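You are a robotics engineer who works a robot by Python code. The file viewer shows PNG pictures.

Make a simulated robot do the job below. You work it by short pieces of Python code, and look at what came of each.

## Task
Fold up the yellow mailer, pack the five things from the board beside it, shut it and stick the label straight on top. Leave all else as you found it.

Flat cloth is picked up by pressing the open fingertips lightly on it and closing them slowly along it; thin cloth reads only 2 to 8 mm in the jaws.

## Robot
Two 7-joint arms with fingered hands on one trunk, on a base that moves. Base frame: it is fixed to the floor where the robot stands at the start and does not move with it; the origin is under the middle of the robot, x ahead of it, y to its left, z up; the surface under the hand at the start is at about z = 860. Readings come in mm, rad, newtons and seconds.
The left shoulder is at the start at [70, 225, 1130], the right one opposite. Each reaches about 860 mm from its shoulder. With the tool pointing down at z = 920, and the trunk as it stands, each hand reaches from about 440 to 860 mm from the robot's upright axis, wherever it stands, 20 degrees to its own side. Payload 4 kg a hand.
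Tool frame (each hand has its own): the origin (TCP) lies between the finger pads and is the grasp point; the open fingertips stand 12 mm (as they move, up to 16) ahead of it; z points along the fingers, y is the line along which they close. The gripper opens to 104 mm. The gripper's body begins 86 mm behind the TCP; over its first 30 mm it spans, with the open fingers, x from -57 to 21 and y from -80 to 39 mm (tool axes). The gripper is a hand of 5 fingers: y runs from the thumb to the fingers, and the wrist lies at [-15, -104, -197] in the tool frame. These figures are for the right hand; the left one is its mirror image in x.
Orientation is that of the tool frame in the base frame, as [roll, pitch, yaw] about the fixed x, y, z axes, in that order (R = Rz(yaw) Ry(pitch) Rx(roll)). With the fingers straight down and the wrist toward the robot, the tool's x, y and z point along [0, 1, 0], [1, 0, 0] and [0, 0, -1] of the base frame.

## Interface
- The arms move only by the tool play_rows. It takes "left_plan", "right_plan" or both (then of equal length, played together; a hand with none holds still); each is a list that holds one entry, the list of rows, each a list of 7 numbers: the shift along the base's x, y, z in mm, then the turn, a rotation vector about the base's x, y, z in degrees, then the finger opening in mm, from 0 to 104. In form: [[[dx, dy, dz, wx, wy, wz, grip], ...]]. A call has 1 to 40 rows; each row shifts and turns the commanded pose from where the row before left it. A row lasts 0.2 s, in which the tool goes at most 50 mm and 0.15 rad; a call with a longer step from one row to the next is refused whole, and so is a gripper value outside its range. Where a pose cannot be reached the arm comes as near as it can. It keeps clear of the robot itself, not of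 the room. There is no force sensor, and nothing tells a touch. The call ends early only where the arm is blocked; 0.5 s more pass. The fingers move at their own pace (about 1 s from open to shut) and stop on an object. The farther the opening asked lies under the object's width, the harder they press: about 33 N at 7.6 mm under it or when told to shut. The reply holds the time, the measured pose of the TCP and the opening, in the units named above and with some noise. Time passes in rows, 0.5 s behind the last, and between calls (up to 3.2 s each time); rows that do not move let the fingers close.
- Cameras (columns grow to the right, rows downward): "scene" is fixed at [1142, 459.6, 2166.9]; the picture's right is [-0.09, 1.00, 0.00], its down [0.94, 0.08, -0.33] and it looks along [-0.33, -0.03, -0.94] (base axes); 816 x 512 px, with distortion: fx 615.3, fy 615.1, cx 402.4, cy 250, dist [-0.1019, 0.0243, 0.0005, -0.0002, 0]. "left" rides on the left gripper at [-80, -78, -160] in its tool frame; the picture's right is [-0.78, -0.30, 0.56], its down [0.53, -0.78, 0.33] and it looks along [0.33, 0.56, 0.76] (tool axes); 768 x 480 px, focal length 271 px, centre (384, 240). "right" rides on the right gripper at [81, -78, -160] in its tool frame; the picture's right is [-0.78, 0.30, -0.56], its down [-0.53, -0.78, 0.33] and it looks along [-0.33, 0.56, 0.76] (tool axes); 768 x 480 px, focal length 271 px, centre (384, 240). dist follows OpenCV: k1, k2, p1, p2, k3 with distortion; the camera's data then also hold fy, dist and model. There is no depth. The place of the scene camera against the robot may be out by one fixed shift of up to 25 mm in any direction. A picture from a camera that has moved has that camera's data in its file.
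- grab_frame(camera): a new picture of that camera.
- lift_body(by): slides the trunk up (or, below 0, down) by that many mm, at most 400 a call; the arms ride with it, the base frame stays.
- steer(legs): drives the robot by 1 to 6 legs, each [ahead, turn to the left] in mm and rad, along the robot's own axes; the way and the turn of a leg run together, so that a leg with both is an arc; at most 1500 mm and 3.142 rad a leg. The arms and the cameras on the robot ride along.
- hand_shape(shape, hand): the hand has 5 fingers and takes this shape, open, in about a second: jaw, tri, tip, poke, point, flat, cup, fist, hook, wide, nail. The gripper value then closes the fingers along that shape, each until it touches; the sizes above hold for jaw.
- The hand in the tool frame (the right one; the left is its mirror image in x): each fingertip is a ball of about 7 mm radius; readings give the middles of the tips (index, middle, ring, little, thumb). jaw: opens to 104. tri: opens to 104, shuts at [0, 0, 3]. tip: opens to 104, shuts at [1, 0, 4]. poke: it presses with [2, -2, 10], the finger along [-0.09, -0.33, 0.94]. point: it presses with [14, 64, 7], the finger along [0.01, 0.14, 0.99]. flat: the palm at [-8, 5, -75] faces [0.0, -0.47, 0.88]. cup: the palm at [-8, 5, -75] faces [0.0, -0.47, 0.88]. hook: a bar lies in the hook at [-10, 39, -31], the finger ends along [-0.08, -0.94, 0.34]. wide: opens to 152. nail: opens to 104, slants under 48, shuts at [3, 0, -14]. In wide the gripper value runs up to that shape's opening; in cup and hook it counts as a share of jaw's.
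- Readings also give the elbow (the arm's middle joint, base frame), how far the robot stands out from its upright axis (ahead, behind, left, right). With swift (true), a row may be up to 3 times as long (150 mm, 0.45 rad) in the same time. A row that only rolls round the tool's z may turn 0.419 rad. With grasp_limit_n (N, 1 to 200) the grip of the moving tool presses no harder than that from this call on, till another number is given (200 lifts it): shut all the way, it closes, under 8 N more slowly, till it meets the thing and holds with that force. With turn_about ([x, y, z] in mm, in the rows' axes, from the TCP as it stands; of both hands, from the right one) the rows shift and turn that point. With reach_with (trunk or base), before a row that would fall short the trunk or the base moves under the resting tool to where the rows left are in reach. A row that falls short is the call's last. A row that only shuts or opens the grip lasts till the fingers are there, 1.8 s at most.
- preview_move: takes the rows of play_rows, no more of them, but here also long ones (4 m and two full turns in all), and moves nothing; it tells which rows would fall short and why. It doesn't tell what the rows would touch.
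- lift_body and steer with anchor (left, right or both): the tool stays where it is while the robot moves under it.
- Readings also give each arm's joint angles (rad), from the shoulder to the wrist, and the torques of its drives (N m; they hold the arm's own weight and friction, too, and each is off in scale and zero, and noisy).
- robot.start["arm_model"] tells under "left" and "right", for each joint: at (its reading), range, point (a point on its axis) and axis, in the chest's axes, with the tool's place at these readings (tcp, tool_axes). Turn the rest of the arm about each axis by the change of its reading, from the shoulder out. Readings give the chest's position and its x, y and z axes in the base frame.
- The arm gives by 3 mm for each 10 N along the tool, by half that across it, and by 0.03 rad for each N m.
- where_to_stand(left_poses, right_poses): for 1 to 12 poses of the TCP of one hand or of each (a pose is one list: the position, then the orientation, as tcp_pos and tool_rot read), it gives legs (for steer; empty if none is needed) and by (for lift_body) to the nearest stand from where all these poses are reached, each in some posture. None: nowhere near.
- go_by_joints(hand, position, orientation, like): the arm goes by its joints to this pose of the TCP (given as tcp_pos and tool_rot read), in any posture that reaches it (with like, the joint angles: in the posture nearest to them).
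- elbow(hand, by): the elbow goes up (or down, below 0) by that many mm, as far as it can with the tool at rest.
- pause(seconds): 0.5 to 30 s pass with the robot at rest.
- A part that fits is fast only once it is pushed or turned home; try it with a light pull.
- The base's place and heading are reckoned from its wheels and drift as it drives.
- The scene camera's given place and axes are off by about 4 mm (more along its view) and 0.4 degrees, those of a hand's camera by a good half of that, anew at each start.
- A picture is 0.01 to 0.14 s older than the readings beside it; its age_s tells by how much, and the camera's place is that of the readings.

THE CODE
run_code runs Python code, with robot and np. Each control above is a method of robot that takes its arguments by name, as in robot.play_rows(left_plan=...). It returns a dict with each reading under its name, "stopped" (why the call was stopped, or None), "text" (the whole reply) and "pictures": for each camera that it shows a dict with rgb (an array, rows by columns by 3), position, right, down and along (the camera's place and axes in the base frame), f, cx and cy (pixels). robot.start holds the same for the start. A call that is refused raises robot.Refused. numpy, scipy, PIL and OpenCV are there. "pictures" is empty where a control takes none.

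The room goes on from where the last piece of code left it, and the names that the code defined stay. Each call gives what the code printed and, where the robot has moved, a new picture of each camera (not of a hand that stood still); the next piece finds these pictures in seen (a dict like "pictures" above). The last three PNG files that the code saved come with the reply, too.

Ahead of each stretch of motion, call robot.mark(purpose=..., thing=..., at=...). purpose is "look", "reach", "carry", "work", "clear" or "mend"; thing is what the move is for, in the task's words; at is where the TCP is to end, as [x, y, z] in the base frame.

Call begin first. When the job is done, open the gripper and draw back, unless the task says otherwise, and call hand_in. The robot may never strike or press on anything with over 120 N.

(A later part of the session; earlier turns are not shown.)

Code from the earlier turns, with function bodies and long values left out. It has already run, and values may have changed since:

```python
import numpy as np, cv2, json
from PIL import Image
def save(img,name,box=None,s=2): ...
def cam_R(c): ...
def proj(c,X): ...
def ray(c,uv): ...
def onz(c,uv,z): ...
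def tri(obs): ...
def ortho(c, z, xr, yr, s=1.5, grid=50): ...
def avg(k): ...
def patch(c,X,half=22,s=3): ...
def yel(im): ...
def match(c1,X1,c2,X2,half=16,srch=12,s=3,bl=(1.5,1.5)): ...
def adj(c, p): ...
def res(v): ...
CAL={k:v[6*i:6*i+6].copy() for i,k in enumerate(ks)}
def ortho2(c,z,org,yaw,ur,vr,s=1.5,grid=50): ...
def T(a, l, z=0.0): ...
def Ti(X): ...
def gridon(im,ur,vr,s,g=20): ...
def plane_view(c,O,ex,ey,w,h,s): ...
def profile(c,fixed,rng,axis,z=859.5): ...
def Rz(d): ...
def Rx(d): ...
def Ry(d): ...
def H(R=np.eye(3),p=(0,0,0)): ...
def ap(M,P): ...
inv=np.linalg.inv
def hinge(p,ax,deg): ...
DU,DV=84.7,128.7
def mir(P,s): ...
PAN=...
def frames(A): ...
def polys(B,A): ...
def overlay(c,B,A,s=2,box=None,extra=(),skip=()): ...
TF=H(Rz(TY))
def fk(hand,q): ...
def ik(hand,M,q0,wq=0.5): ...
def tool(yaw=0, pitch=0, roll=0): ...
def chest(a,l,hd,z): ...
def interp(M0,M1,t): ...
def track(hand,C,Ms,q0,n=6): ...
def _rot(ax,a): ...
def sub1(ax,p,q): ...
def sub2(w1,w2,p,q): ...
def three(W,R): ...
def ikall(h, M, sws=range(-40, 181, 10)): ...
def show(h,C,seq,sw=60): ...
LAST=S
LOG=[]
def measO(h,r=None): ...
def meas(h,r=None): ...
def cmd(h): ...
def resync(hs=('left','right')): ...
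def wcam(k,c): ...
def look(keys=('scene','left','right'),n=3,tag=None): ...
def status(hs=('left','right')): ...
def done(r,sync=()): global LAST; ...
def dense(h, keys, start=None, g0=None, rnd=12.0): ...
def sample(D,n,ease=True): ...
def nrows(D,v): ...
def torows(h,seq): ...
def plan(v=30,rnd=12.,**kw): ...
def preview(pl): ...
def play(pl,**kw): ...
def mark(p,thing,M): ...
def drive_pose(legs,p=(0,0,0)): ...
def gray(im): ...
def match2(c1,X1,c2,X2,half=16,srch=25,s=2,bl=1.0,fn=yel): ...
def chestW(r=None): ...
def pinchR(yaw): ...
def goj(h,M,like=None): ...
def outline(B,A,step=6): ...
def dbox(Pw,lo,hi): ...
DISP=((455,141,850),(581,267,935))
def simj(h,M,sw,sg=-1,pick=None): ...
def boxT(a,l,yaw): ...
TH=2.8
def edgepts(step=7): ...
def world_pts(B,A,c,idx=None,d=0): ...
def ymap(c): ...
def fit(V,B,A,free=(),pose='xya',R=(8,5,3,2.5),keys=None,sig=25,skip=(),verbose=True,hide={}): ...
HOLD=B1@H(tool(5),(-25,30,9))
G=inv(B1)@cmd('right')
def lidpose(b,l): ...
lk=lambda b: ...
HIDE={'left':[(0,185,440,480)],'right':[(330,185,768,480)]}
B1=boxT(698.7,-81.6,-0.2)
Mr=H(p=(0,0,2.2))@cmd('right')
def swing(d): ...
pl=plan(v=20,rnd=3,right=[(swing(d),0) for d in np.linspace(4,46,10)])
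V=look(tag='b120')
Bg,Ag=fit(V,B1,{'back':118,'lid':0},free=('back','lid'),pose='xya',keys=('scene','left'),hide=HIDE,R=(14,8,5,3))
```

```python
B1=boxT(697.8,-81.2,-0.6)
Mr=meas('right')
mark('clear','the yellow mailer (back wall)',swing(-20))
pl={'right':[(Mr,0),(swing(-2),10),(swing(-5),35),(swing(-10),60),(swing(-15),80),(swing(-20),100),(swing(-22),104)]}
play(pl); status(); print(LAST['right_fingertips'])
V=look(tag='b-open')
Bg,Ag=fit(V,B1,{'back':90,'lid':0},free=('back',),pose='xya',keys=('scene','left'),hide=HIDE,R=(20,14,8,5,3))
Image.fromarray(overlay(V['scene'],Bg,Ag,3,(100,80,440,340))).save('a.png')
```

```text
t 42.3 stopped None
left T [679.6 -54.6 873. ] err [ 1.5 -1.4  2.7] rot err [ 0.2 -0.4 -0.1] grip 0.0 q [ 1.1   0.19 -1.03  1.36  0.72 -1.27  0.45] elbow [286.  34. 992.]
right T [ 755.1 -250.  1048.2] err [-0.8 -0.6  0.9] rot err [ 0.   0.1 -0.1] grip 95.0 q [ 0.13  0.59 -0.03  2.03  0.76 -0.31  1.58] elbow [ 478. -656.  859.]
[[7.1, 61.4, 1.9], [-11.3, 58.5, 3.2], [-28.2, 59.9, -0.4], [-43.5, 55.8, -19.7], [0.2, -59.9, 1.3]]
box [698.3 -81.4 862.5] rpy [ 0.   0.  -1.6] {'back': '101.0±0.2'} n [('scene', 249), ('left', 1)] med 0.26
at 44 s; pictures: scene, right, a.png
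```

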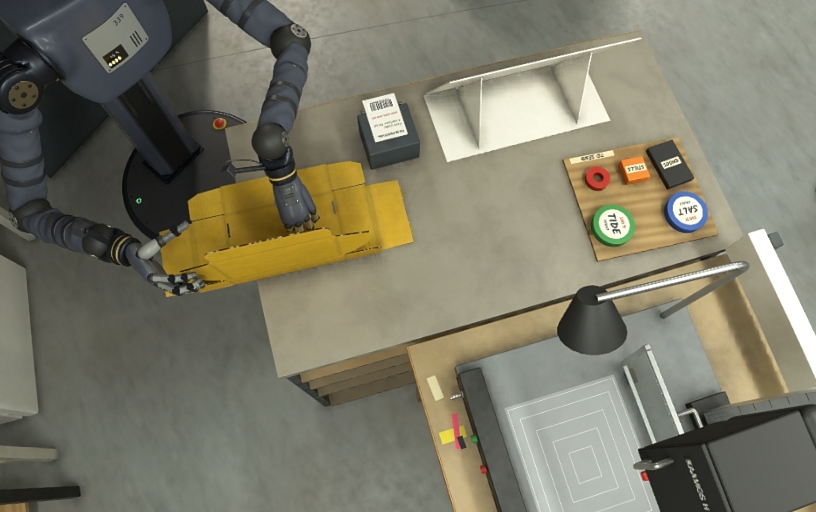

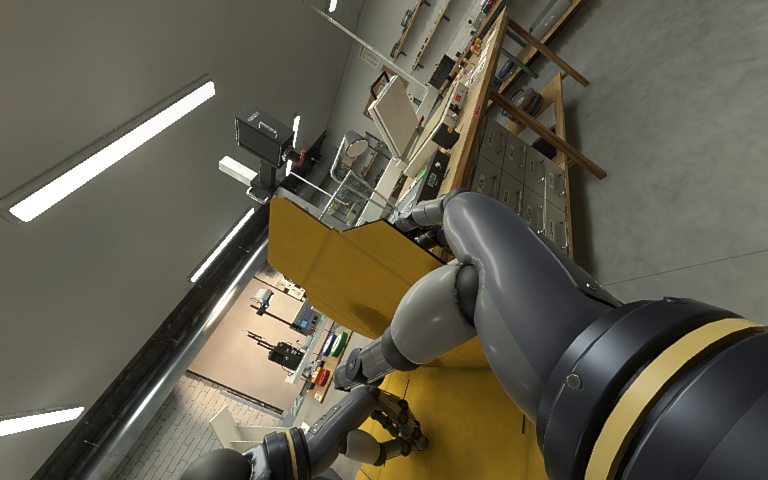

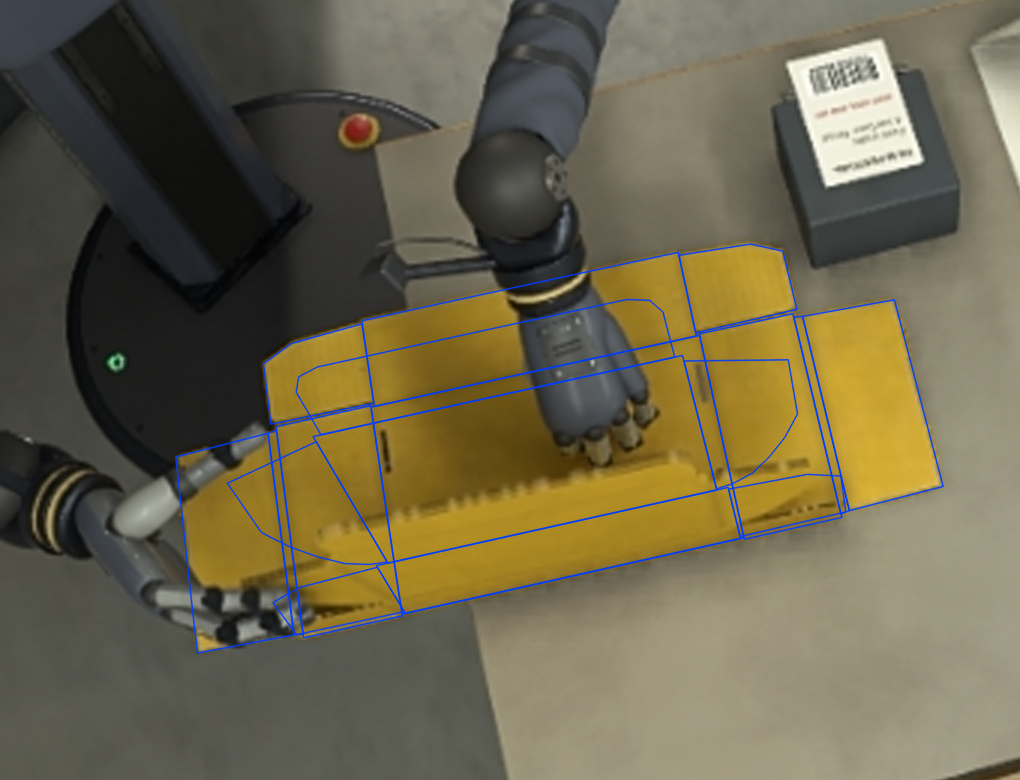

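```python
ZB=861.2
B1=boxT(698.3,-81.4,-1.6)
Bg,Ag=fit(V,B1,{'back':80,'lid':0},free=('back','lid','dustR'),pose='xya',hide={'left':[(0,185,440,480)],'right':[(385,185,768,480),(0,335,768,480)]},R=(14,8,5,3))
def tips(h): return ap(meas(h),np.array(LAST[h+'_fingertips']))
print(ap(inv(Bg@frames(Ag)['dustR']),tips('right')).round(1))
Image.fromarray(overlay(V['right'],Bg,Ag,3,(220,160,560,440),extra=tips('right'))).save('a.png')
Image.fromarray(overlay(V['left'],Bg,Ag,1.5)).save('b.png')
```

```text
box [697.5 -81.3 861.2] rpy [ 0.   0.  -1.6] {'back': '82.0±0.8', 'lid': '1.9±1.0', 'dustR': '8.5±1.0'} n [('scene', 257), ('left', 0), ('right', 81)] med 0.27
[[ 284.7 -160.9  -21.7]
 [ 266.6 -156.3  -20.5]
 [ 249.7 -155.9  -24.5]
 [ 230.7 -171.9  -26.3]
 [ 259.9 -183.4   95.1]]
at 44 s; pictures: a.png, b.png
```

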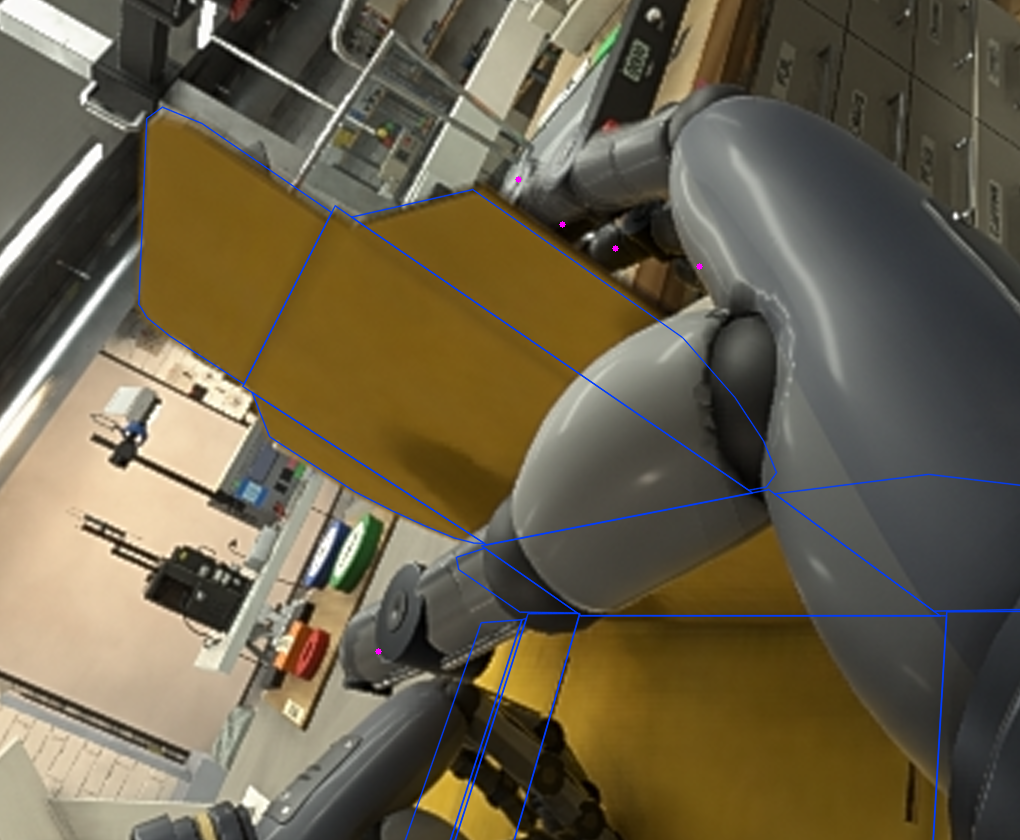

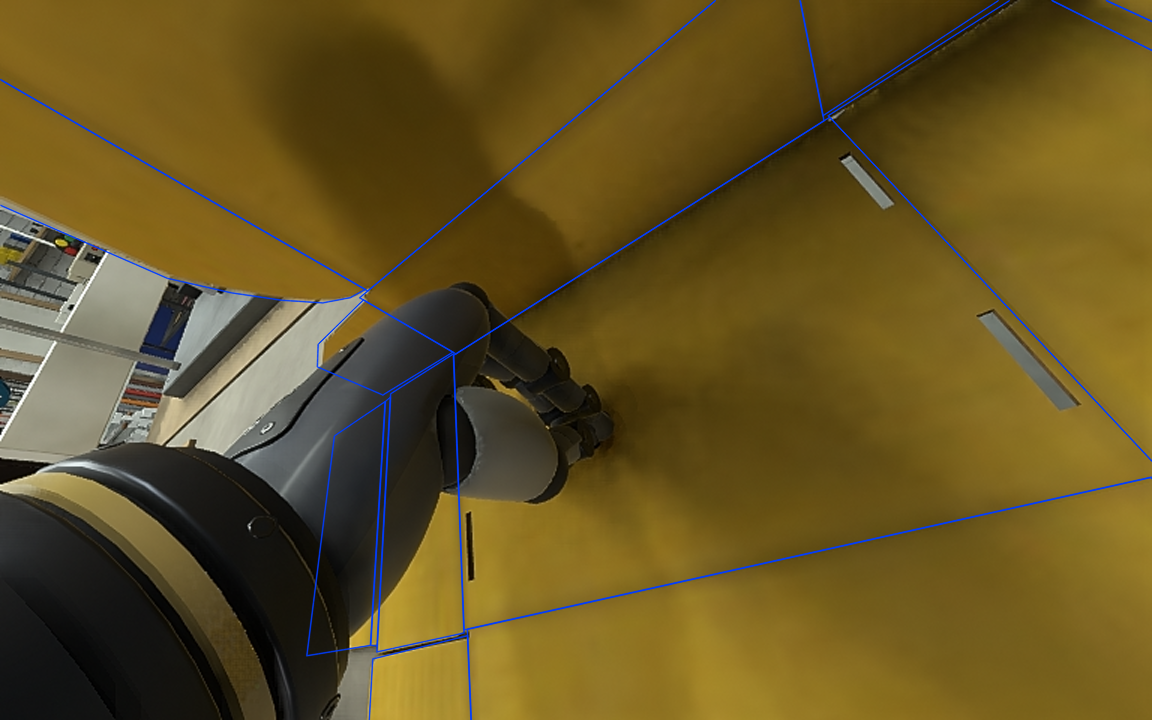

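```python
def getlog(tag,k):
    for t,kk,c,o in LOG[::-1]:
        if t==tag and kk==k:
            c=adj(c,CAL[k])
            if k!='scene':
                c['position']=ap(o,c['position'])
                for a in('right','down','along'): c[a]=o[:3,:3]@c[a]
            return c
def toolfromcam(c,h):
    # tool pose from a (raw) hand camera pose
    s=1 if h=='right' else -1
    ax=np.array([[-0.78,0.30*s,-0.56*s],[-0.53*s,-0.78,0.33],[-0.33*s,0.56,0.76]]); u,_,vt=np.linalg.svd(ax)
    R=cam_R(c).T@(u@vt); return H(R,c['position']-R@np.array([80.5*s,-78,-160]))
def onplane(c,uv,M,x):
    d=ray(c,uv); n=M[:3,0]; p=c['position']; return ap(inv(M),p+d*((ap(M,[x,0,0])-p)@n)/(d@n))
cl=getlog('pinch','left'); Mt=toolfromcam(getlog('pinch','right'),'right')
for n,uv,x in [('lit MCP',(515,236),-48),('lit PIP',(425,250),-46),('lit DIP',(377,247),-44),('th tip',(318,163),0),('th IP',(362,125),2),('th MCP',(432,78),6),('th base',(550,30),5),('ix PIP',(415,168),8)]:
    print(n,onplane(cl,(400+uv[0]/3,uv[1]/3),Mt,x).round())
cr=getlog('b120','right'); save(cr['rgb'],'a.png',(160,320,420,450),5)
Ml=toolfromcam(getlog('b120','left'),'left')
im=cv2.resize(cr['rgb'][320:450,160:420],None,fx=5,fy=5,interpolation=cv2.INTER_CUBIC); im=np.clip(im*1.8,0,255).astype(np.uint8)
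for y in range(-140,61,20):
    for z in range(-240,21,20):
        q=(proj(cr,ap(Ml,[-8,y,z]))-[160,320])*5+2; cv2.circle(im,tuple(q.astype(int)),3 if(y==0 or z==0) else 2,(255,0,0) if z%100 else (0,255,0),-1)
Image.fromarray(im).save('a.png')
```

```text
lit MCP [-48.  26. -80.]
lit PIP [-46.  23. -44.]
lit DIP [-44.  15. -23.]
th tip [-0. -6.  6.]
th IP [  2. -17. -16.]
th MCP [  6. -25. -46.]
th base [  5. -27. -90.]
ix PIP [  8.  21. -34.]
at 44 s; pictures: a.png
```

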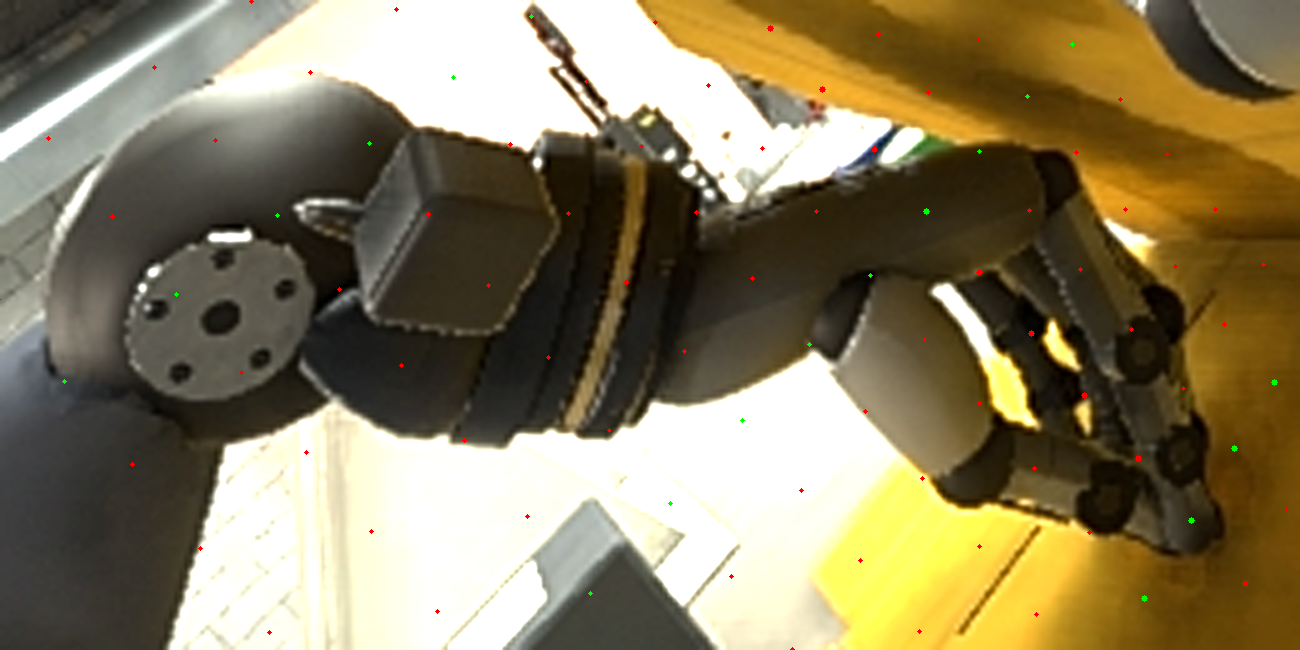

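```python
def rot2(v,a): c,s=np.cos(a),np.sin(a); return np.array([v[0]*c+v[1]*s,-v[0]*s+v[1]*c])
FD={'ix':((9,28,-82),(6,7,4),(6,59,3)),'mi':((-11,30,-85),(-11,7,4),(-11,59,4)),'ri':((-30,28,-84),(-27,8,0),(-28,60,0)),'li':((-48,26,-82),(-42,10,-12),(-43,57,-19))}
def handpts(g,h='right'):
    t=np.clip(g/104,0,1.5); Pn=[];Rn=[];Nn=[]
    def cap(a,b,r0,r1,n):
        a,b=np.array(a,float),np.array(b,float); k=max(2,int(np.linalg.norm(b-a)/5))
        for s in np.linspace(0,1,k): Pn.append(a+(b-a)*s);Rn.append(r0+(r1-r0)*s);Nn.append(n)
    for n,(m,s,o) in FD.items():
        m,s,o=map(np.array,(m,s,o)); tip=s+(o-s)*t+[0,0,3.5*4*min(t,1)*(1-min(t,1))]; d=tip-m; nr=np.array([0,d[2],-d[1]])/np.linalg.norm(d)
        pip=m+d*0.55+nr*4.5; dip=m+d*0.79+nr*2.5
        cap(m,pip,9.5,9,n+'P');cap(pip,dip,8.5,8.5,n+'M');cap(dip,tip,7.5,7,n+'T')
    b=np.array([5,-29,-95.]); tip=np.array([0,-8-52*t,3-t+3.5*4*min(t,1)*(1-min(t,1))]); d=tip-b; nr=np.array([0,-d[2],d[1]])/np.linalg.norm(d)
    mc=b+d*0.47+nr*10+[3,0,0]; ip=b+d*0.78+nr*3
    cap(b,mc,19,13,'thP');cap(mc,ip,10,9,'thM');cap(ip,tip,8.5,7.5,'thT')
    for x0,x1 in((4,0),(-17,-15),(-40,-32)): cap((x0,18,-88),(x1,-55,-128),16,22,'palm')
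    cap((-15,-68,-140),(-15,-104,-197),36,44,'wrist'); cap((82,-82,-165),(86,-88,-175),24,24,'cam'); cap((10,-80,-160),(80,-85,-170),8,8,'cam')
    Pn=np.array(Pn); Pn[:,0]*=1 if h=='right' else -1
    return Pn,np.array(Rn),np.array(Nn)
def dpoly(Q,poly):
    p=np.array(poly,float); d=np.full(len(Q),1e9); ins=np.zeros(len(Q),bool)
    for i in range(len(p)):
        a,b=p[i],p[(i+1)%len(p)]; e=b-a; s=np.clip((Q[:,:2]-a)@e/(e@e),0,1); d=np.minimum(d,np.linalg.norm(Q[:,:2]-a-s[:,None]*e,axis=1))
        with np.errstate(all='ignore'): ins^=((a[1]>Q[:,1])!=(b[1]>Q[:,1]))&(Q[:,0]<a[0]+e[0]*(Q[:,1]-a[1])/(e[1] if e[1] else 1e-9))
    return np.hypot(np.where(ins,0,d),np.maximum(np.abs(Q[:,2])-TH/2,0))
OBST={'table':((378,-166,700),(1000,940,860)),'disp':DISP,'cardfoot':((415,322,850),(612,750,863))}
def clear(h,M,g,B,A,thr=8,hp=None,other=None):
    Pn,Rn,Nn=hp or handpts(g,h); Wp=ap(M,Pn); F=frames(A); out={}
    for k in PAN:
        d=dpoly(ap(inv(B@F[k]),Wp),PAN[k])-Rn; out[k]=d
    Q=ap(inv(TF),Wp)
    for k,(lo,hi) in OBST.items(): out[k]=np.linalg.norm(np.maximum(np.maximum(np.array(lo)-Q,Q-np.array(hi)),0),axis=1)-Rn
    s=np.clip(((Q[:,0]-415)*150+(Q[:,2]-860)*266)/(150**2+266**2),0,1)
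    out['card']=np.sqrt((Q[:,0]-415-150*s)**2+(Q[:,2]-860-266*s)**2+np.maximum(np.maximum(322-Q[:,1],Q[:,1]-750),0)**2)-Rn
    if other is not None:
        P2,R2,N2=handpts(other[2],other[0]); W2=ap(other[1],P2); out['OTHER']=(np.linalg.norm(Wp[:,None]-W2[None],axis=2)-R2[None]).min(1)-Rn-15
    return ' '.join(f'{k}:{Nn[d.argmin()]}{d.min():.0f}' for k,d in out.items() if d.min()<thr)
def tipoff(name,g,h='right'):
    Pn,Rn,Nn=handpts(g,h); return Pn[Nn==name+'T'][-1]
def attip(B,R,p,name,g,h='right'): return B@H(R,p)@H(p=-tipoff(name,g,h))
B1=boxT(697.7,-81.3,-1.6); A={'back':82,'lid':1,'dustR':3}
def earpt(k,A,phi,r,hh,off=8.4):
    s=1 if k[-1]=='L' else -1; u=(DU+hh)*(1 if k[0]=='b' else -1)
    return ap(frames({**A,k:phi})[k],[u,s*(126.2+r),-off])
Rear=tool(20,10,32); ge=80
ear=[]
for phi in list(range(0,136,15)):
    r=62-17*min(1,phi/90); M=attip(B1,Rz(25*phi/135)@Rear,earpt('beR',A,phi,r,42),'ix',ge); ear.append(M)
    print(phi,clear('right',M,ge,B1,{**A,'beR':phi},other=('left',cmd('left'),0)))
M0=cmd('right'); out=M0@H(p=(0,0,-55)); e0=attip(B1,Rear,earpt('beR',A,0,100,52,off=28),'ix',ge); e1=attip(B1,Rear,earpt('beR',A,0,66,42,off=20),'ix',ge)
pl=plan(right=[(out,104),(e0,ge),(e1,ge),(ear[0],ge)])
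for M,g in pl['right']: print(Ti(M[:3,3]).round(),clear('right',M,g,B1,A))
r=preview(plan(right=[(out,104),(e0,ge),(e1,ge)]+[(M,ge) for M in ear]))
```

```text
0 beR:ixM-5
15 beR:ixM-1
30 beR:ixT0
45 beR:ixT-0
60 beR:ixT0
75 beR:ixT-0
90 beR:ixT0
105 beR:ixT0
120 beR:ixT0
135 back:riM1 beR:riT-5 dustR:riP5
[ 756. -262. 1045.] dustR:ixT6
[ 757. -284. 1040.] 
[ 758. -303. 1032.] 
[ 759. -308. 1019.] 
[ 760. -311. 1005.] 
[ 762. -314.  991.] 
[ 763. -317.  978.] 
[ 764. -320.  964.] 
[ 765. -323.  950.] 
[ 766. -326.  936.] 
[ 768. -329.  923.] 
[ 769. -331.  909.] 
[ 766. -319.  899.] 
[ 758. -302.  895.] beR:ixM4
[ 750. -295.  895.] beR:ixM-5
19 rows: every row is in reach
right fingertips at the last pose, as now bent (base frame): [[762.0, 88.0, 909.0], [779.0, 91.0, 903.0], [795.0, 86.0, 898.0], [813.0, 71.0, 905.0], [719.0, -10.0, 890.0]]
at 46 s; pictures: scene
```

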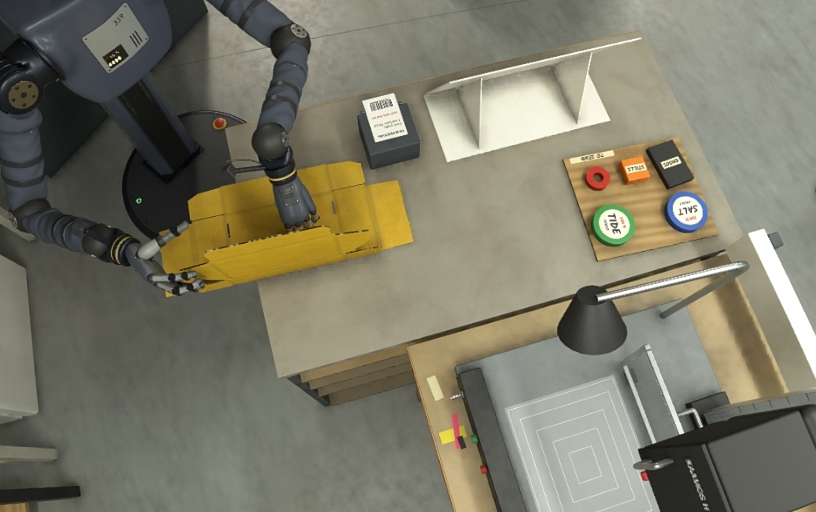

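```python
def touch(h,B,A,k,R,p,name,g,pen=0.5,hp=None,side=-1):
    # hand (orientation R in the box frame) with that tip near panel point p, shifted along the panel's normal till it just touches
    Pn,Rn,Nn=hp or handpts(g,h); F=frames(A)[k]; off=Pn[Nn==name+'T'][-1]
    def pose(d): return B@H(R,ap(F,[p[0],p[1],side*d]))@H(p=-off)
    def gap(d): return (dpoly(ap(inv(B@F)@pose(d),Pn),PAN[k])-Rn).min()+pen
    d=90.
    while d>0:
        gg=gap(d)
        if gg<0.05: break
        d-=max(gg*0.9,0.05)
    return pose(d)
Rear=tool(10,5,30)
ear=[]
for phi in list(range(0,136,15)):
    r=62-17*min(1,phi/90); Aa={**A,'beR':phi}; M=touch('right',B1,Aa,'beR',Rear,(DU+42,-126.2-r),'ix',ge); ear.append(M)
    print(phi,clear('right',M,ge,B1,Aa,other=('left',cmd('left'),0)))
e0=attip(B1,Rear,earpt('beR',A,0,92,62,off=32),'ix',ge); e1=attip(B1,Rear,earpt('beR',A,0,66,44,off=26),'ix',ge)
out=H(p=(0,0,-15))@M0@H(p=(0,0,-50))
pl=plan(v=28,right=[(out,104),(e0,ge),(e1,ge)])
for M,g in pl['right']: print(Ti(M[:3,3]).round(),clear('right',M,g,B1,A))
r=preview(plan(right=[(out,104),(e0,ge),(e1,ge)]+[(M,ge) for M in ear]))
if 'every row' in r['text']:
    mark('reach','the yellow mailer (back right ear)',e1); play(pl)
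    V=look(tag='ear0')
    Bg,Ag=fit(V,B1,A,free=('back',),pose='xya',keys=('scene','left'),hide=HIDE,R=(8,5,3)); status()
    Image.fromarray(overlay(V['right'],Bg,Ag,1.6,extra=tips('right'))).save('a.png')
```

```text
0 beR:thT-4
15 beR:ixM-0
30 beR:ixM-0
45 beR:ixT-0
60 beR:ixT-0
75 beR:ixT-0
90 beR:ixT-0
105 beR:ixT-0
120 beR:ixT-0
135 beR:ixT-0
[ 756. -260. 1042.] dustR:ixM6
[ 757. -278. 1033.] 
[ 758. -296. 1022.] 
[ 759. -301. 1012.] 
[ 760. -302. 1002.] 
[ 761. -304.  993.] 
[ 763. -306.  983.] 
[ 764. -308.  974.] 
[ 765. -309.  964.] 
[ 766. -311.  954.] 
[ 768. -313.  945.] 
[ 769. -314.  935.] 
[ 770. -316.  925.] 
[ 770. -313.  915.] 
[ 766. -301.  905.] 
[ 764. -292.  899.] 
24 rows: every row is in reach
right fingertips at the last pose, as now bent (base frame): [[762.0, 88.0, 909.0], [778.0, 79.0, 902.0], [787.0, 65.0, 897.0], [794.0, 43.0, 906.0], [670.0, 30.0, 899.0]]
box [697.5 -79.9 861.2] rpy [ 0.   0.  -0.5] {'back': '66.0±0.2'} n [('scene', 143), ('left', 1)] med 0.25
t 51.7 stopped None
left T [680.2 -52.6 874.4] err [1.4 0.7 4.1] rot err [ 0.3 -0.3 -0. ] grip 0.0 q [ 1.1   0.19 -1.03  1.35  0.72 -1.27  0.45] elbow [286.  34. 992.]
right T [ 765.3 -292.2  900.2] err [ 1.9 -0.   1.2] rot err [-0.2 -0.3 -0.7] grip 79.1 q [ 0.48  0.98 -0.47  2.06  0.62 -1.16  1.36] elbow [ 568. -703.  969.]
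at 53 s; pictures: scene, right, a.png
```

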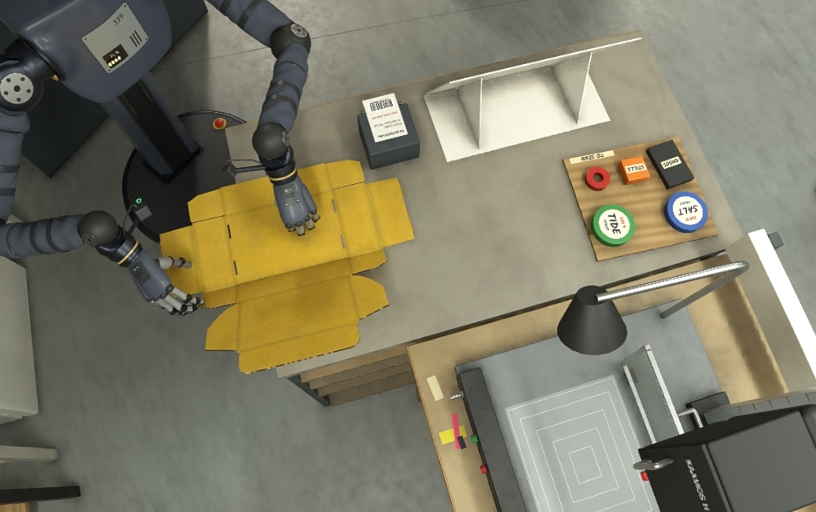

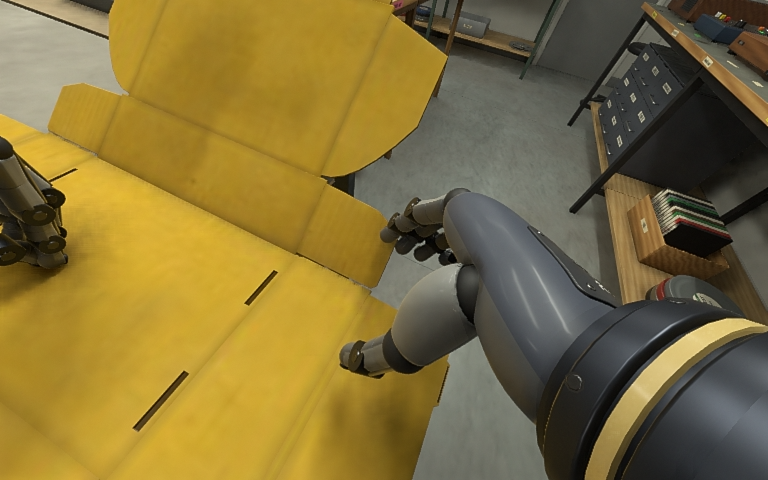

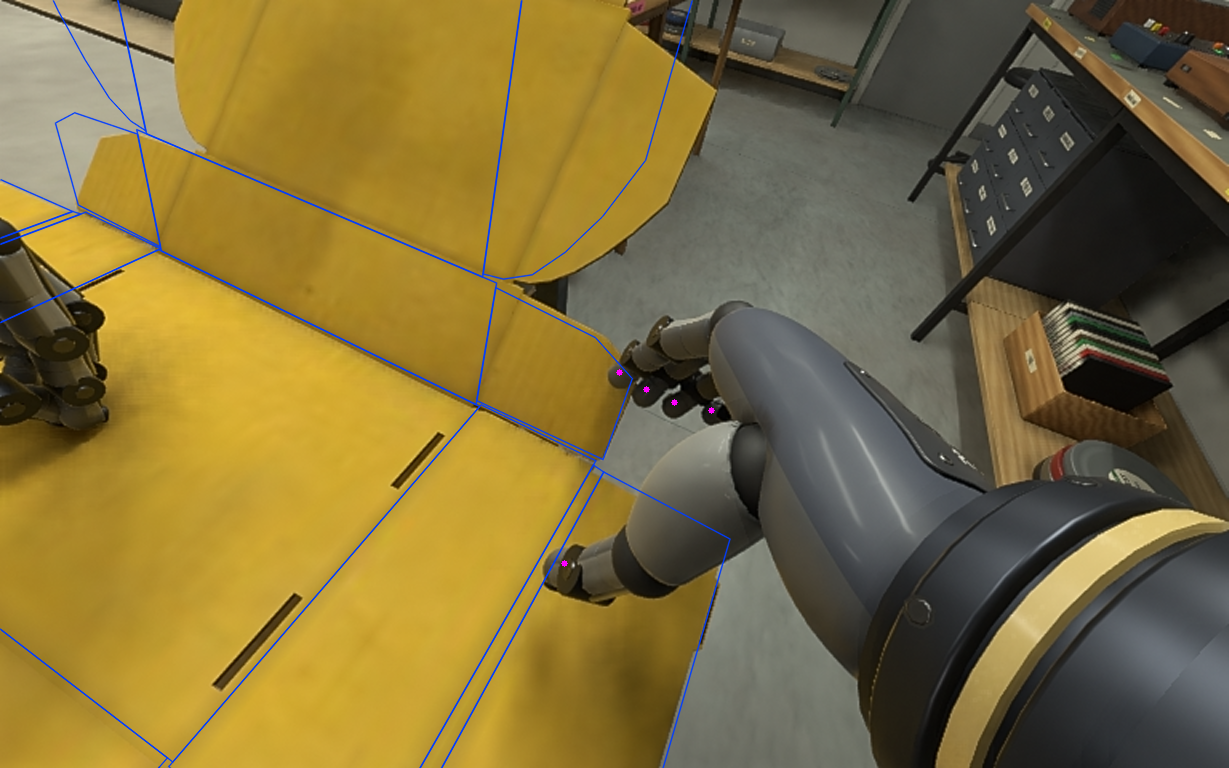

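```python
HIDE={'left':[(0,185,440,480)],'right':[(375,185,768,480),(330,330,400,400),(0,130,75,280)]}
Bg,Ag=fit(V,B1,{'back':50,'lid':0},free=('back','lid','beR','dustR','outR'),pose='xyarp',keys=('scene','right','left'),hide=HIDE,R=(14,8,5,3))
print(ap(inv(Bg@frames(Ag)['beR']),tips('right')).round(1)); print(ap(inv(Bg),tips('right')).round(1))
print(clear('right',meas('right'),80,Bg,Ag,thr=15))
Image.fromarray(overlay(V['right'],Bg,Ag,3,(200,100,560,400),extra=tips('right'))).save('a.png')
Image.fromarray(overlay(V['scene'],Bg,Ag,4,(140,140,430,390))).save('b.png')
```

```text
box [694.7 -79.8 861.2] rpy [-0.2 -1.4 -0.5] {'back': '35.6±1.1', 'lid': '2.0±1.0', 'beR': '-3.3±1.6', 'dustR': '0.5±1.2', 'outR': '-2.1±0.9'} n [('scene', 267), ('right', 74), ('left', 37)] med 0.52
[[ 135.  -196.7   16.2]
 [ 133.3 -212.5    8. ]
 [ 133.1 -228.8    2.9]
 [ 136.7 -247.7    7.4]
 [  55.1 -213.8   63.7]]
[[ 118.6 -197.5   39.1]
 [ 122.5 -212.8   30.7]
 [ 125.9 -228.8   25.6]
 [ 126.8 -247.9   30.5]
 [  26.6 -217.4   30.4]]
beR:miT-0
at 53 s; pictures: a.png, b.png
```

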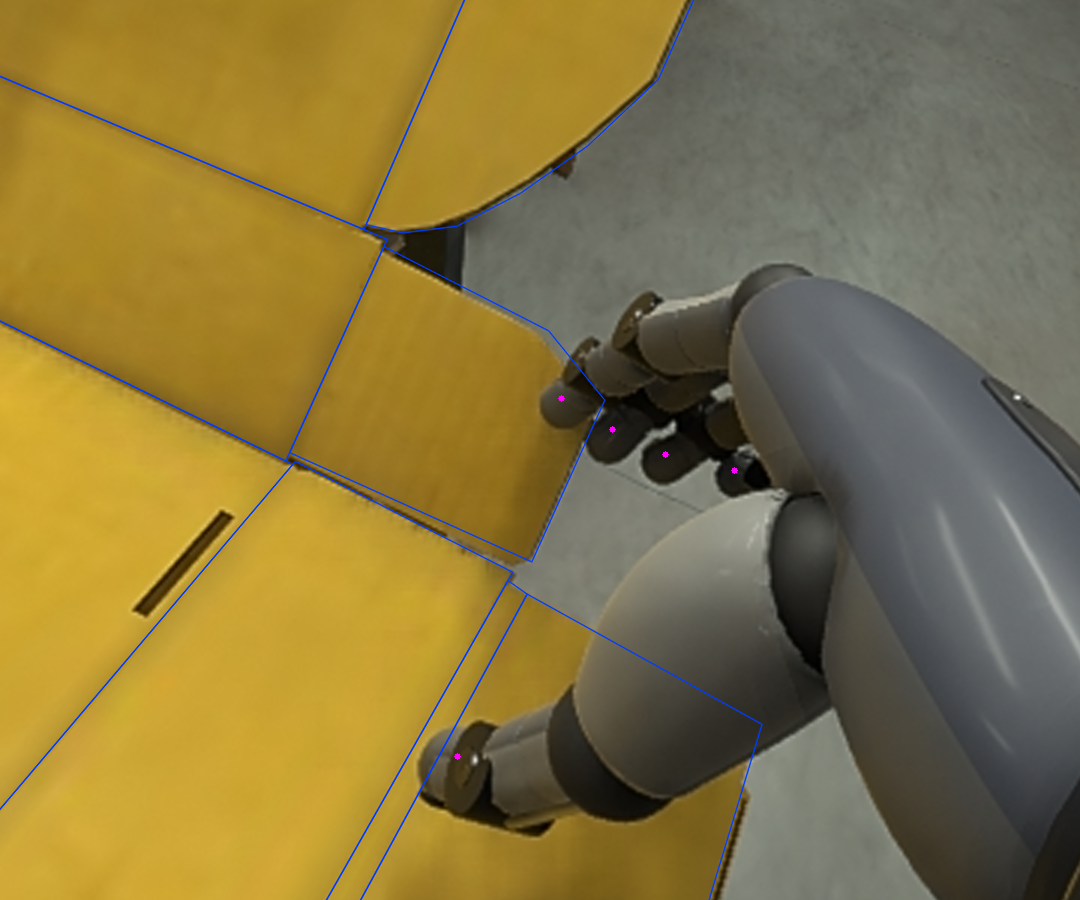

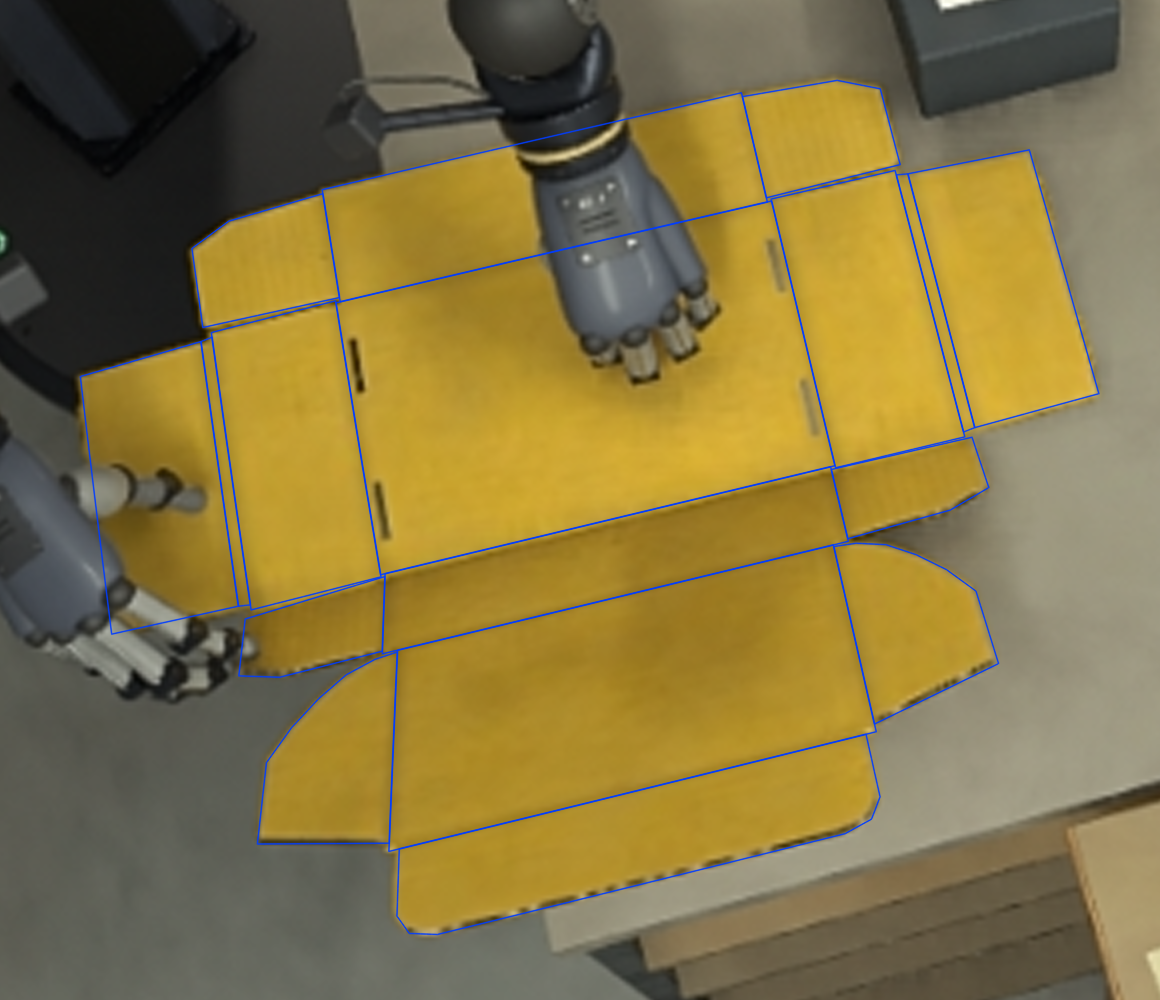

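```python
B1=boxT(697.5,-80,-0.5)
def shiftB(M,d,B=None): return H(p=(B1 if B is None else B)[:3,:3]@np.array(d,float))@M
M=shiftB(cmd('right'),(0,-32,6))
mark('mend','the yellow mailer (back right ear)',M)
play(plan(v=15,right=[(M,ge)])); status()
V=look(tag='ear1')
Bg,Ag=fit(V,B1,{'back':50,'lid':0},free=('back','lid','beR'),pose='xya',keys=('scene','right','left'),hide=HIDE,R=(20,14,8,5,3))
Image.fromarray(overlay(V['right'],Bg,Ag,1.6,extra=tips('right'))).save('a.png')
```

```text
t 54.2 stopped None
left T [680.  -53.1 875. ] err [1.3 0.2 4.7] rot err [ 0.3 -0.3 -0. ] grip 0.0 q [ 1.1   0.19 -1.03  1.36  0.72 -1.27  0.45] elbow [286.  34. 992.]
right T [ 762.1 -321.   905.1] err [-2.   1.9  0.1] rot err [-0.  -0.3 -0.2] grip 78.6 q [ 0.39  1.1  -0.4   2.1   0.69 -1.08  1.36] elbow [ 558. -734.  991.]
box [697.  -79.1 861.2] rpy [ 0.   0.  -0.5] {'back': '39.3±0.4', 'lid': '-0.2±0.5', 'beR': '-0.1±0.8'} n [('scene', 279), ('right', 93), ('left', 35)] med 0.45
at 54 s; pictures: scene, right, a.png
```

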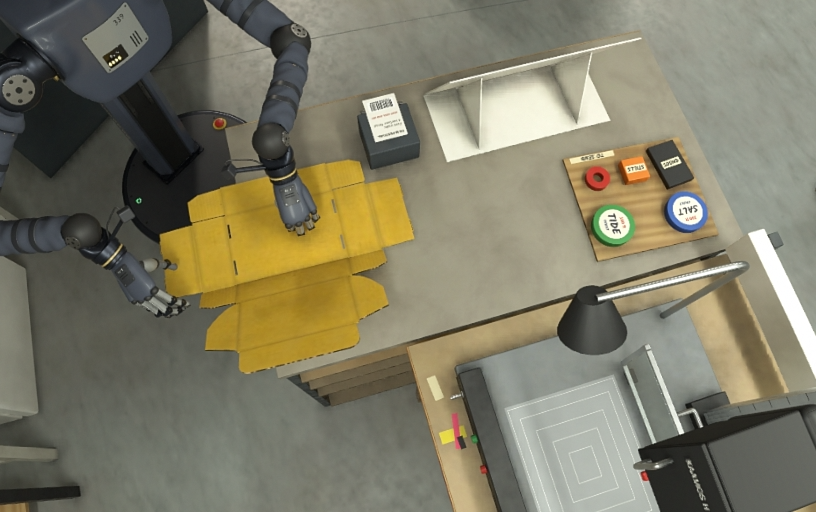

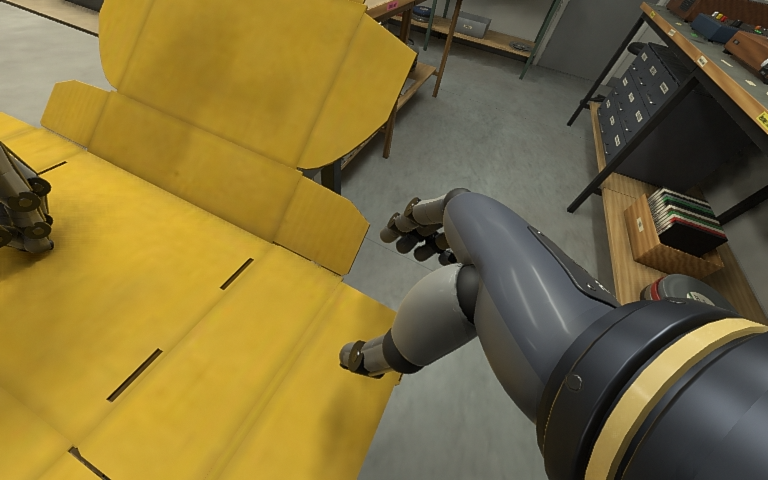

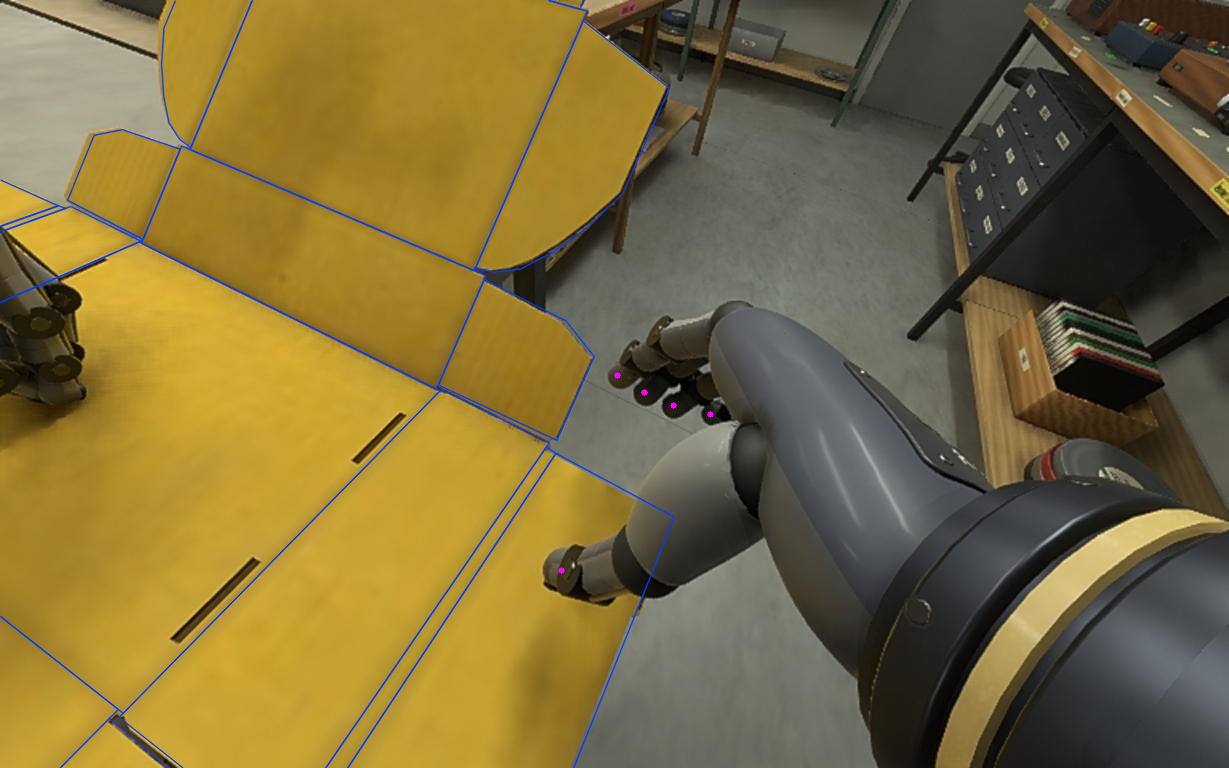

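```python
B1=boxT(697.2,-79.5,-0.5); A={'back':39.3}
G=H(pinchR(8),(278,-167,0))
lp=lambda b:B1@frames({'back':b})['lid']@G
for b in (100,130,145,155,160,165): print(b,clear('right',lp(b),0,B1,{'back':b},thr=15))
pre=[(shiftB(cmd('right'),(15,-25,25)),ge),(lp(39.3)@H(p=(0,0,-65)),60),(lp(39.3),40)]
pl=plan(right=pre)
print([clear('right',M,g,B1,A) for M,g in pl['right']])
r=preview(plan(right=pre+[(lp(b),0) for b in range(50,163,8)]+[(lp(b),0) for b in range(154,80,-8)]))
q=track('right',chestW(),[('pre',pre[1][0])]+[(str(b),lp(b)) for b in (39,80,110,130,145,160)],LAST['right_joint angles'])
LOUT=B1@H(tool(10),(-330,110,130))
pl=plan(left=[(shiftB(cmd('left'),(-20,5,50)),0),(LOUT,0)]); r=preview(pl)
print([clear('left',LOUT,0,B1,{'back':b},thr=60,other=('right',lp(b),0)) for b in(120,140,160)])
```

```text
100 dustR:ixT-1
130 dustR:ixT-1
145 inR:wrist5 dustR:ixT-1
155 inR:wrist-12 dustR:ixT-1
160 inR:palm-17 dustR:ixT-1
165 feR:thP9 inR:palm-20 dustR:ixT-1
['', '', '', '', '', '', '', '', '', '', '', '', '', '', '', '', '', '']
45 rows: every row is in reach
right fingertips at the last pose, as now bent (base frame): [[881.0, 65.0, 1053.0], [878.0, 67.0, 1036.0], [877.0, 65.0, 1019.0], [878.0, 52.0, 1003.0], [791.0, 33.0, 1060.0]]
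pre        err   0.0 q [ 0.52  0.77 -0.08  1.44  1.31 -0.89  1.84] elbow [ 567. -654.  934.] wrist [ 822. -505. 1032.] d 508.0
39         err   0.0 q [ 0.67  0.66 -0.19  1.36  1.17 -0.88  1.91] elbow [ 586. -604.  937.] wrist [ 830. -441. 1037.] d 524.0
80         err   0.0 q [ 0.31  0.66 -0.08  1.9   0.75 -0.51  1.81] elbow [ 522. -651.  888.] wrist [ 702. -440. 1028.] d 404.0
110        err   0.0 q [ 0.05  0.6  -0.09  2.08  0.47 -0.09  1.55] elbow [ 460. -676.  859.] wrist [ 629. -439.  967.] d 360.0
130        err   0.0 q [-0.07  0.6  -0.17  2.04  0.28  0.27  1.37] elbow [ 430. -692.  855.] wrist [ 602. -439.  910.] d 369.0
145        err   0.0 q [-0.11  0.59 -0.23  1.94  0.14  0.55  1.24] elbow [ 419. -695.  852.] wrist [ 595. -439.  862.] d 395.0
160        err   0.0 q [-0.09  0.56 -0.28  1.79 -0.    0.82  1.1 ] elbow [ 418. -688.  848.] wrist [ 601. -439.  815.] d 432.0
15 rows: every row is in reach
left fingertips at the last pose, as now bent (base frame): [[333.0, 154.0, 988.0], [327.0, 168.0, 988.0], [319.0, 185.0, 991.0], [313.0, 199.0, 1003.0], [330.0, 161.0, 991.0]]
['', '', '']
at 54 s; pictures: scene
```

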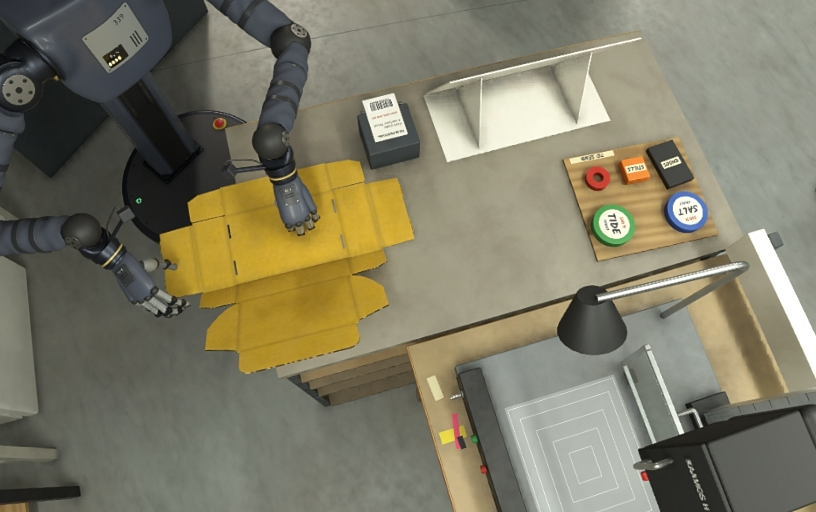

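```python
for yw in(-10,-18,-25):
    G=H(pinchR(yw),(282,-166,0))
    print(yw,[(b,clear('right',lp(b),0,B1,{'back':b},thr=15)) for b in (130,145,155,160,165)], ap(G,[[-27,8,0],[-42,10,-12],[6,7,4]]).round())
G=H(pinchR(-20),(280,-165,0))
pre=[(shiftB(cmd('right'),(25,-25,35)),ge),(lp(39.3)@H(p=(0,0,-60)),60),(lp(39.3),40)]
pl=plan(right=pre)
print([clear('right',M,g,B1,A) for M,g in pl['right']])
r=preview(plan(right=pre+[(lp(b),0) for b in range(50,163,8)]+[(lp(b),0) for b in range(154,80,-8)]))
q=track('right',chestW(),[('pre',pre[1][0])]+[(str(b),lp(b)) for b in (39,80,110,130,145,162)],LAST['right_joint angles'])
```

```text
-10 [(130, 'dustR:miT-1'), (145, 'dustR:ixT-1'), (155, 'dustR:ixT-1'), (160, 'inR:palm13 dustR:miT-1'), (165, 'feR:thP13 inR:palm6 dustR:miT-1')] [[ 255. -171.   -8.]
 [ 243. -185.  -10.]
 [ 287. -161.   -7.]]
-18 [(130, 'dustR:ixT-1'), (145, 'dustR:ixT-1'), (155, 'dustR:ixT-1'), (160, 'dustR:ixT-1'), (165, 'feR:thP14 dustR:ixT-1')] [[ 256. -174.   -8.]
 [ 246. -190.  -10.]
 [ 286. -160.   -7.]]
-25 [(130, 'dustR:miT-1'), (145, 'dustR:ixT-1'), (155, 'dustR:ixT-1'), (160, 'dustR:miT-1'), (165, 'dustR:ixT-1')] [[ 258. -177.   -8.]
 [ 249. -195.  -10.]
 [ 286. -160.   -7.]]
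['', '', '', '', '', '', '', '', '', '', '', '', '', '', '', '']
43 rows: every row is in reach
right fingertips at the last pose, as now bent (base frame): [[879.0, 69.0, 1053.0], [879.0, 63.0, 1037.0], [881.0, 54.0, 1022.0], [885.0, 36.0, 1014.0], [791.0, 35.0, 1061.0]]
pre        err   0.0 q [ 1.07  0.71 -0.3   0.87  1.35 -1.39  1.32] elbow [ 636. -582. 1025.] wrist [ 920. -493. 1113.] d 598.0
39         err   0.0 q [ 1.05  0.63 -0.34  0.92  1.3  -1.32  1.41] elbow [ 633. -557. 1012.] wrist [ 906. -437. 1099.] d 592.0
80         err   0.0 q [ 0.6   0.82 -0.22  1.89  0.9  -1.    1.64] elbow [ 581. -656.  954.] wrist [ 719. -435. 1124.] d 409.0
110        err   0.0 q [ 0.21  0.73 -0.14  2.29  0.29 -0.78  1.62] elbow [ 509. -682.  893.] wrist [ 596. -434. 1059.] d 300.0
130        err   0.0 q [-0.09  0.54 -0.14  2.36 -0.15 -0.44  1.47] elbow [ 417. -683.  846.] wrist [ 539. -434.  985.] d 281.0
145        err   0.0 q [-0.27  0.34 -0.11  2.28 -0.4  -0.03  1.31] elbow [ 335. -668.  824.] wrist [ 515. -433.  918.] d 305.0
162        err   0.0 q [-0.35  0.14 -0.04  2.07 -0.5   0.48  1.07] elbow [ 274. -635.  817.] wrist [ 510. -433.  839.] d 362.0
at 54 s; pictures: scene
```

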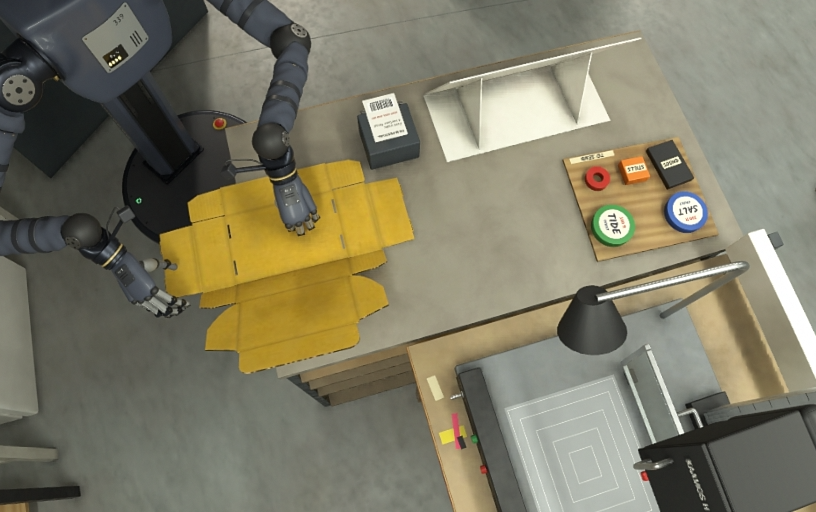

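```python
G=H(pinchR(-14),(278,-162,0))
pre=[(shiftB(cmd('right'),(25,-25,35)),ge),(lp(39.3)@H(p=(0,0,-62)),60),(lp(39.3),36)]
mark('mend','the yellow mailer (back wall)',lp(39.3))
pl=plan(v=32,right=pre); pl['right']+=[(lp(39.3),0)]; play(pl); status(('right',)); print(LAST['right_fingertips'])
mark('work','the yellow mailer (back wall)',lp(92))
play(plan(v=22,rnd=3,right=[(lp(b),0) for b in np.linspace(44,92,10)])); status(); print(LAST['right_fingertips'])
V=look(tag='b92')
Bg,Ag=fit(V,B1,{'back':92,'lid':0},free=('back','lid'),pose='xya',keys=('scene','left'),hide=HIDE,R=(8,5,3))
Image.fromarray(overlay(V['right'],Bg,Ag,1.4,extra=tips('right'))).save('a.png')
```

```text
t 59.5 stopped None
right T [ 930.4 -242.5  983.5] err [-0.1  1.1 -0.1] rot err [-0.1 -0.2  0. ] grip 0.1 q [ 0.95  0.67 -0.33  1.06  1.32 -1.21  1.53] elbow [ 622. -574.  993.]
[[6.9, 3.0, 4.1], [-9.5, 2.9, 3.3], [-28.5, 3.4, 0.8], [-43.1, 3.5, -12.5], [0.4, -9.0, 2.1]]
t 62.3 stopped None
left T [679.4 -52.5 874.6] err [0.6 0.5 4.3] rot err [ 0.3 -0.3 -0.1] grip 0.0 q [ 1.1   0.19 -1.03  1.36  0.72 -1.27  0.45] elbow [286.  34. 992.]
right T [ 773.8 -242.9 1056.6] err [ 0.3 -0.7  2.2] rot err [ 0.1 -0.5 -0.1] grip 0.1 q [ 0.39  0.85 -0.19  2.08  0.62 -0.77  1.77] elbow [ 555. -682.  935.]
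[[5.9, 2.5, 4.3], [-8.0, 3.0, 2.9], [-28.1, 2.2, -0.2], [-42.7, 1.6, -13.3], [0.4, -9.0, 2.1]]
box [697.4 -80.2 861.2] rpy [ 0.   0.  -0.7] {'back': '89.2±6.7', 'lid': '1.8±11.1'} n [('scene', 265), ('left', 1)] med 0.25
at 62 s; pictures: scene, right, a.png
```

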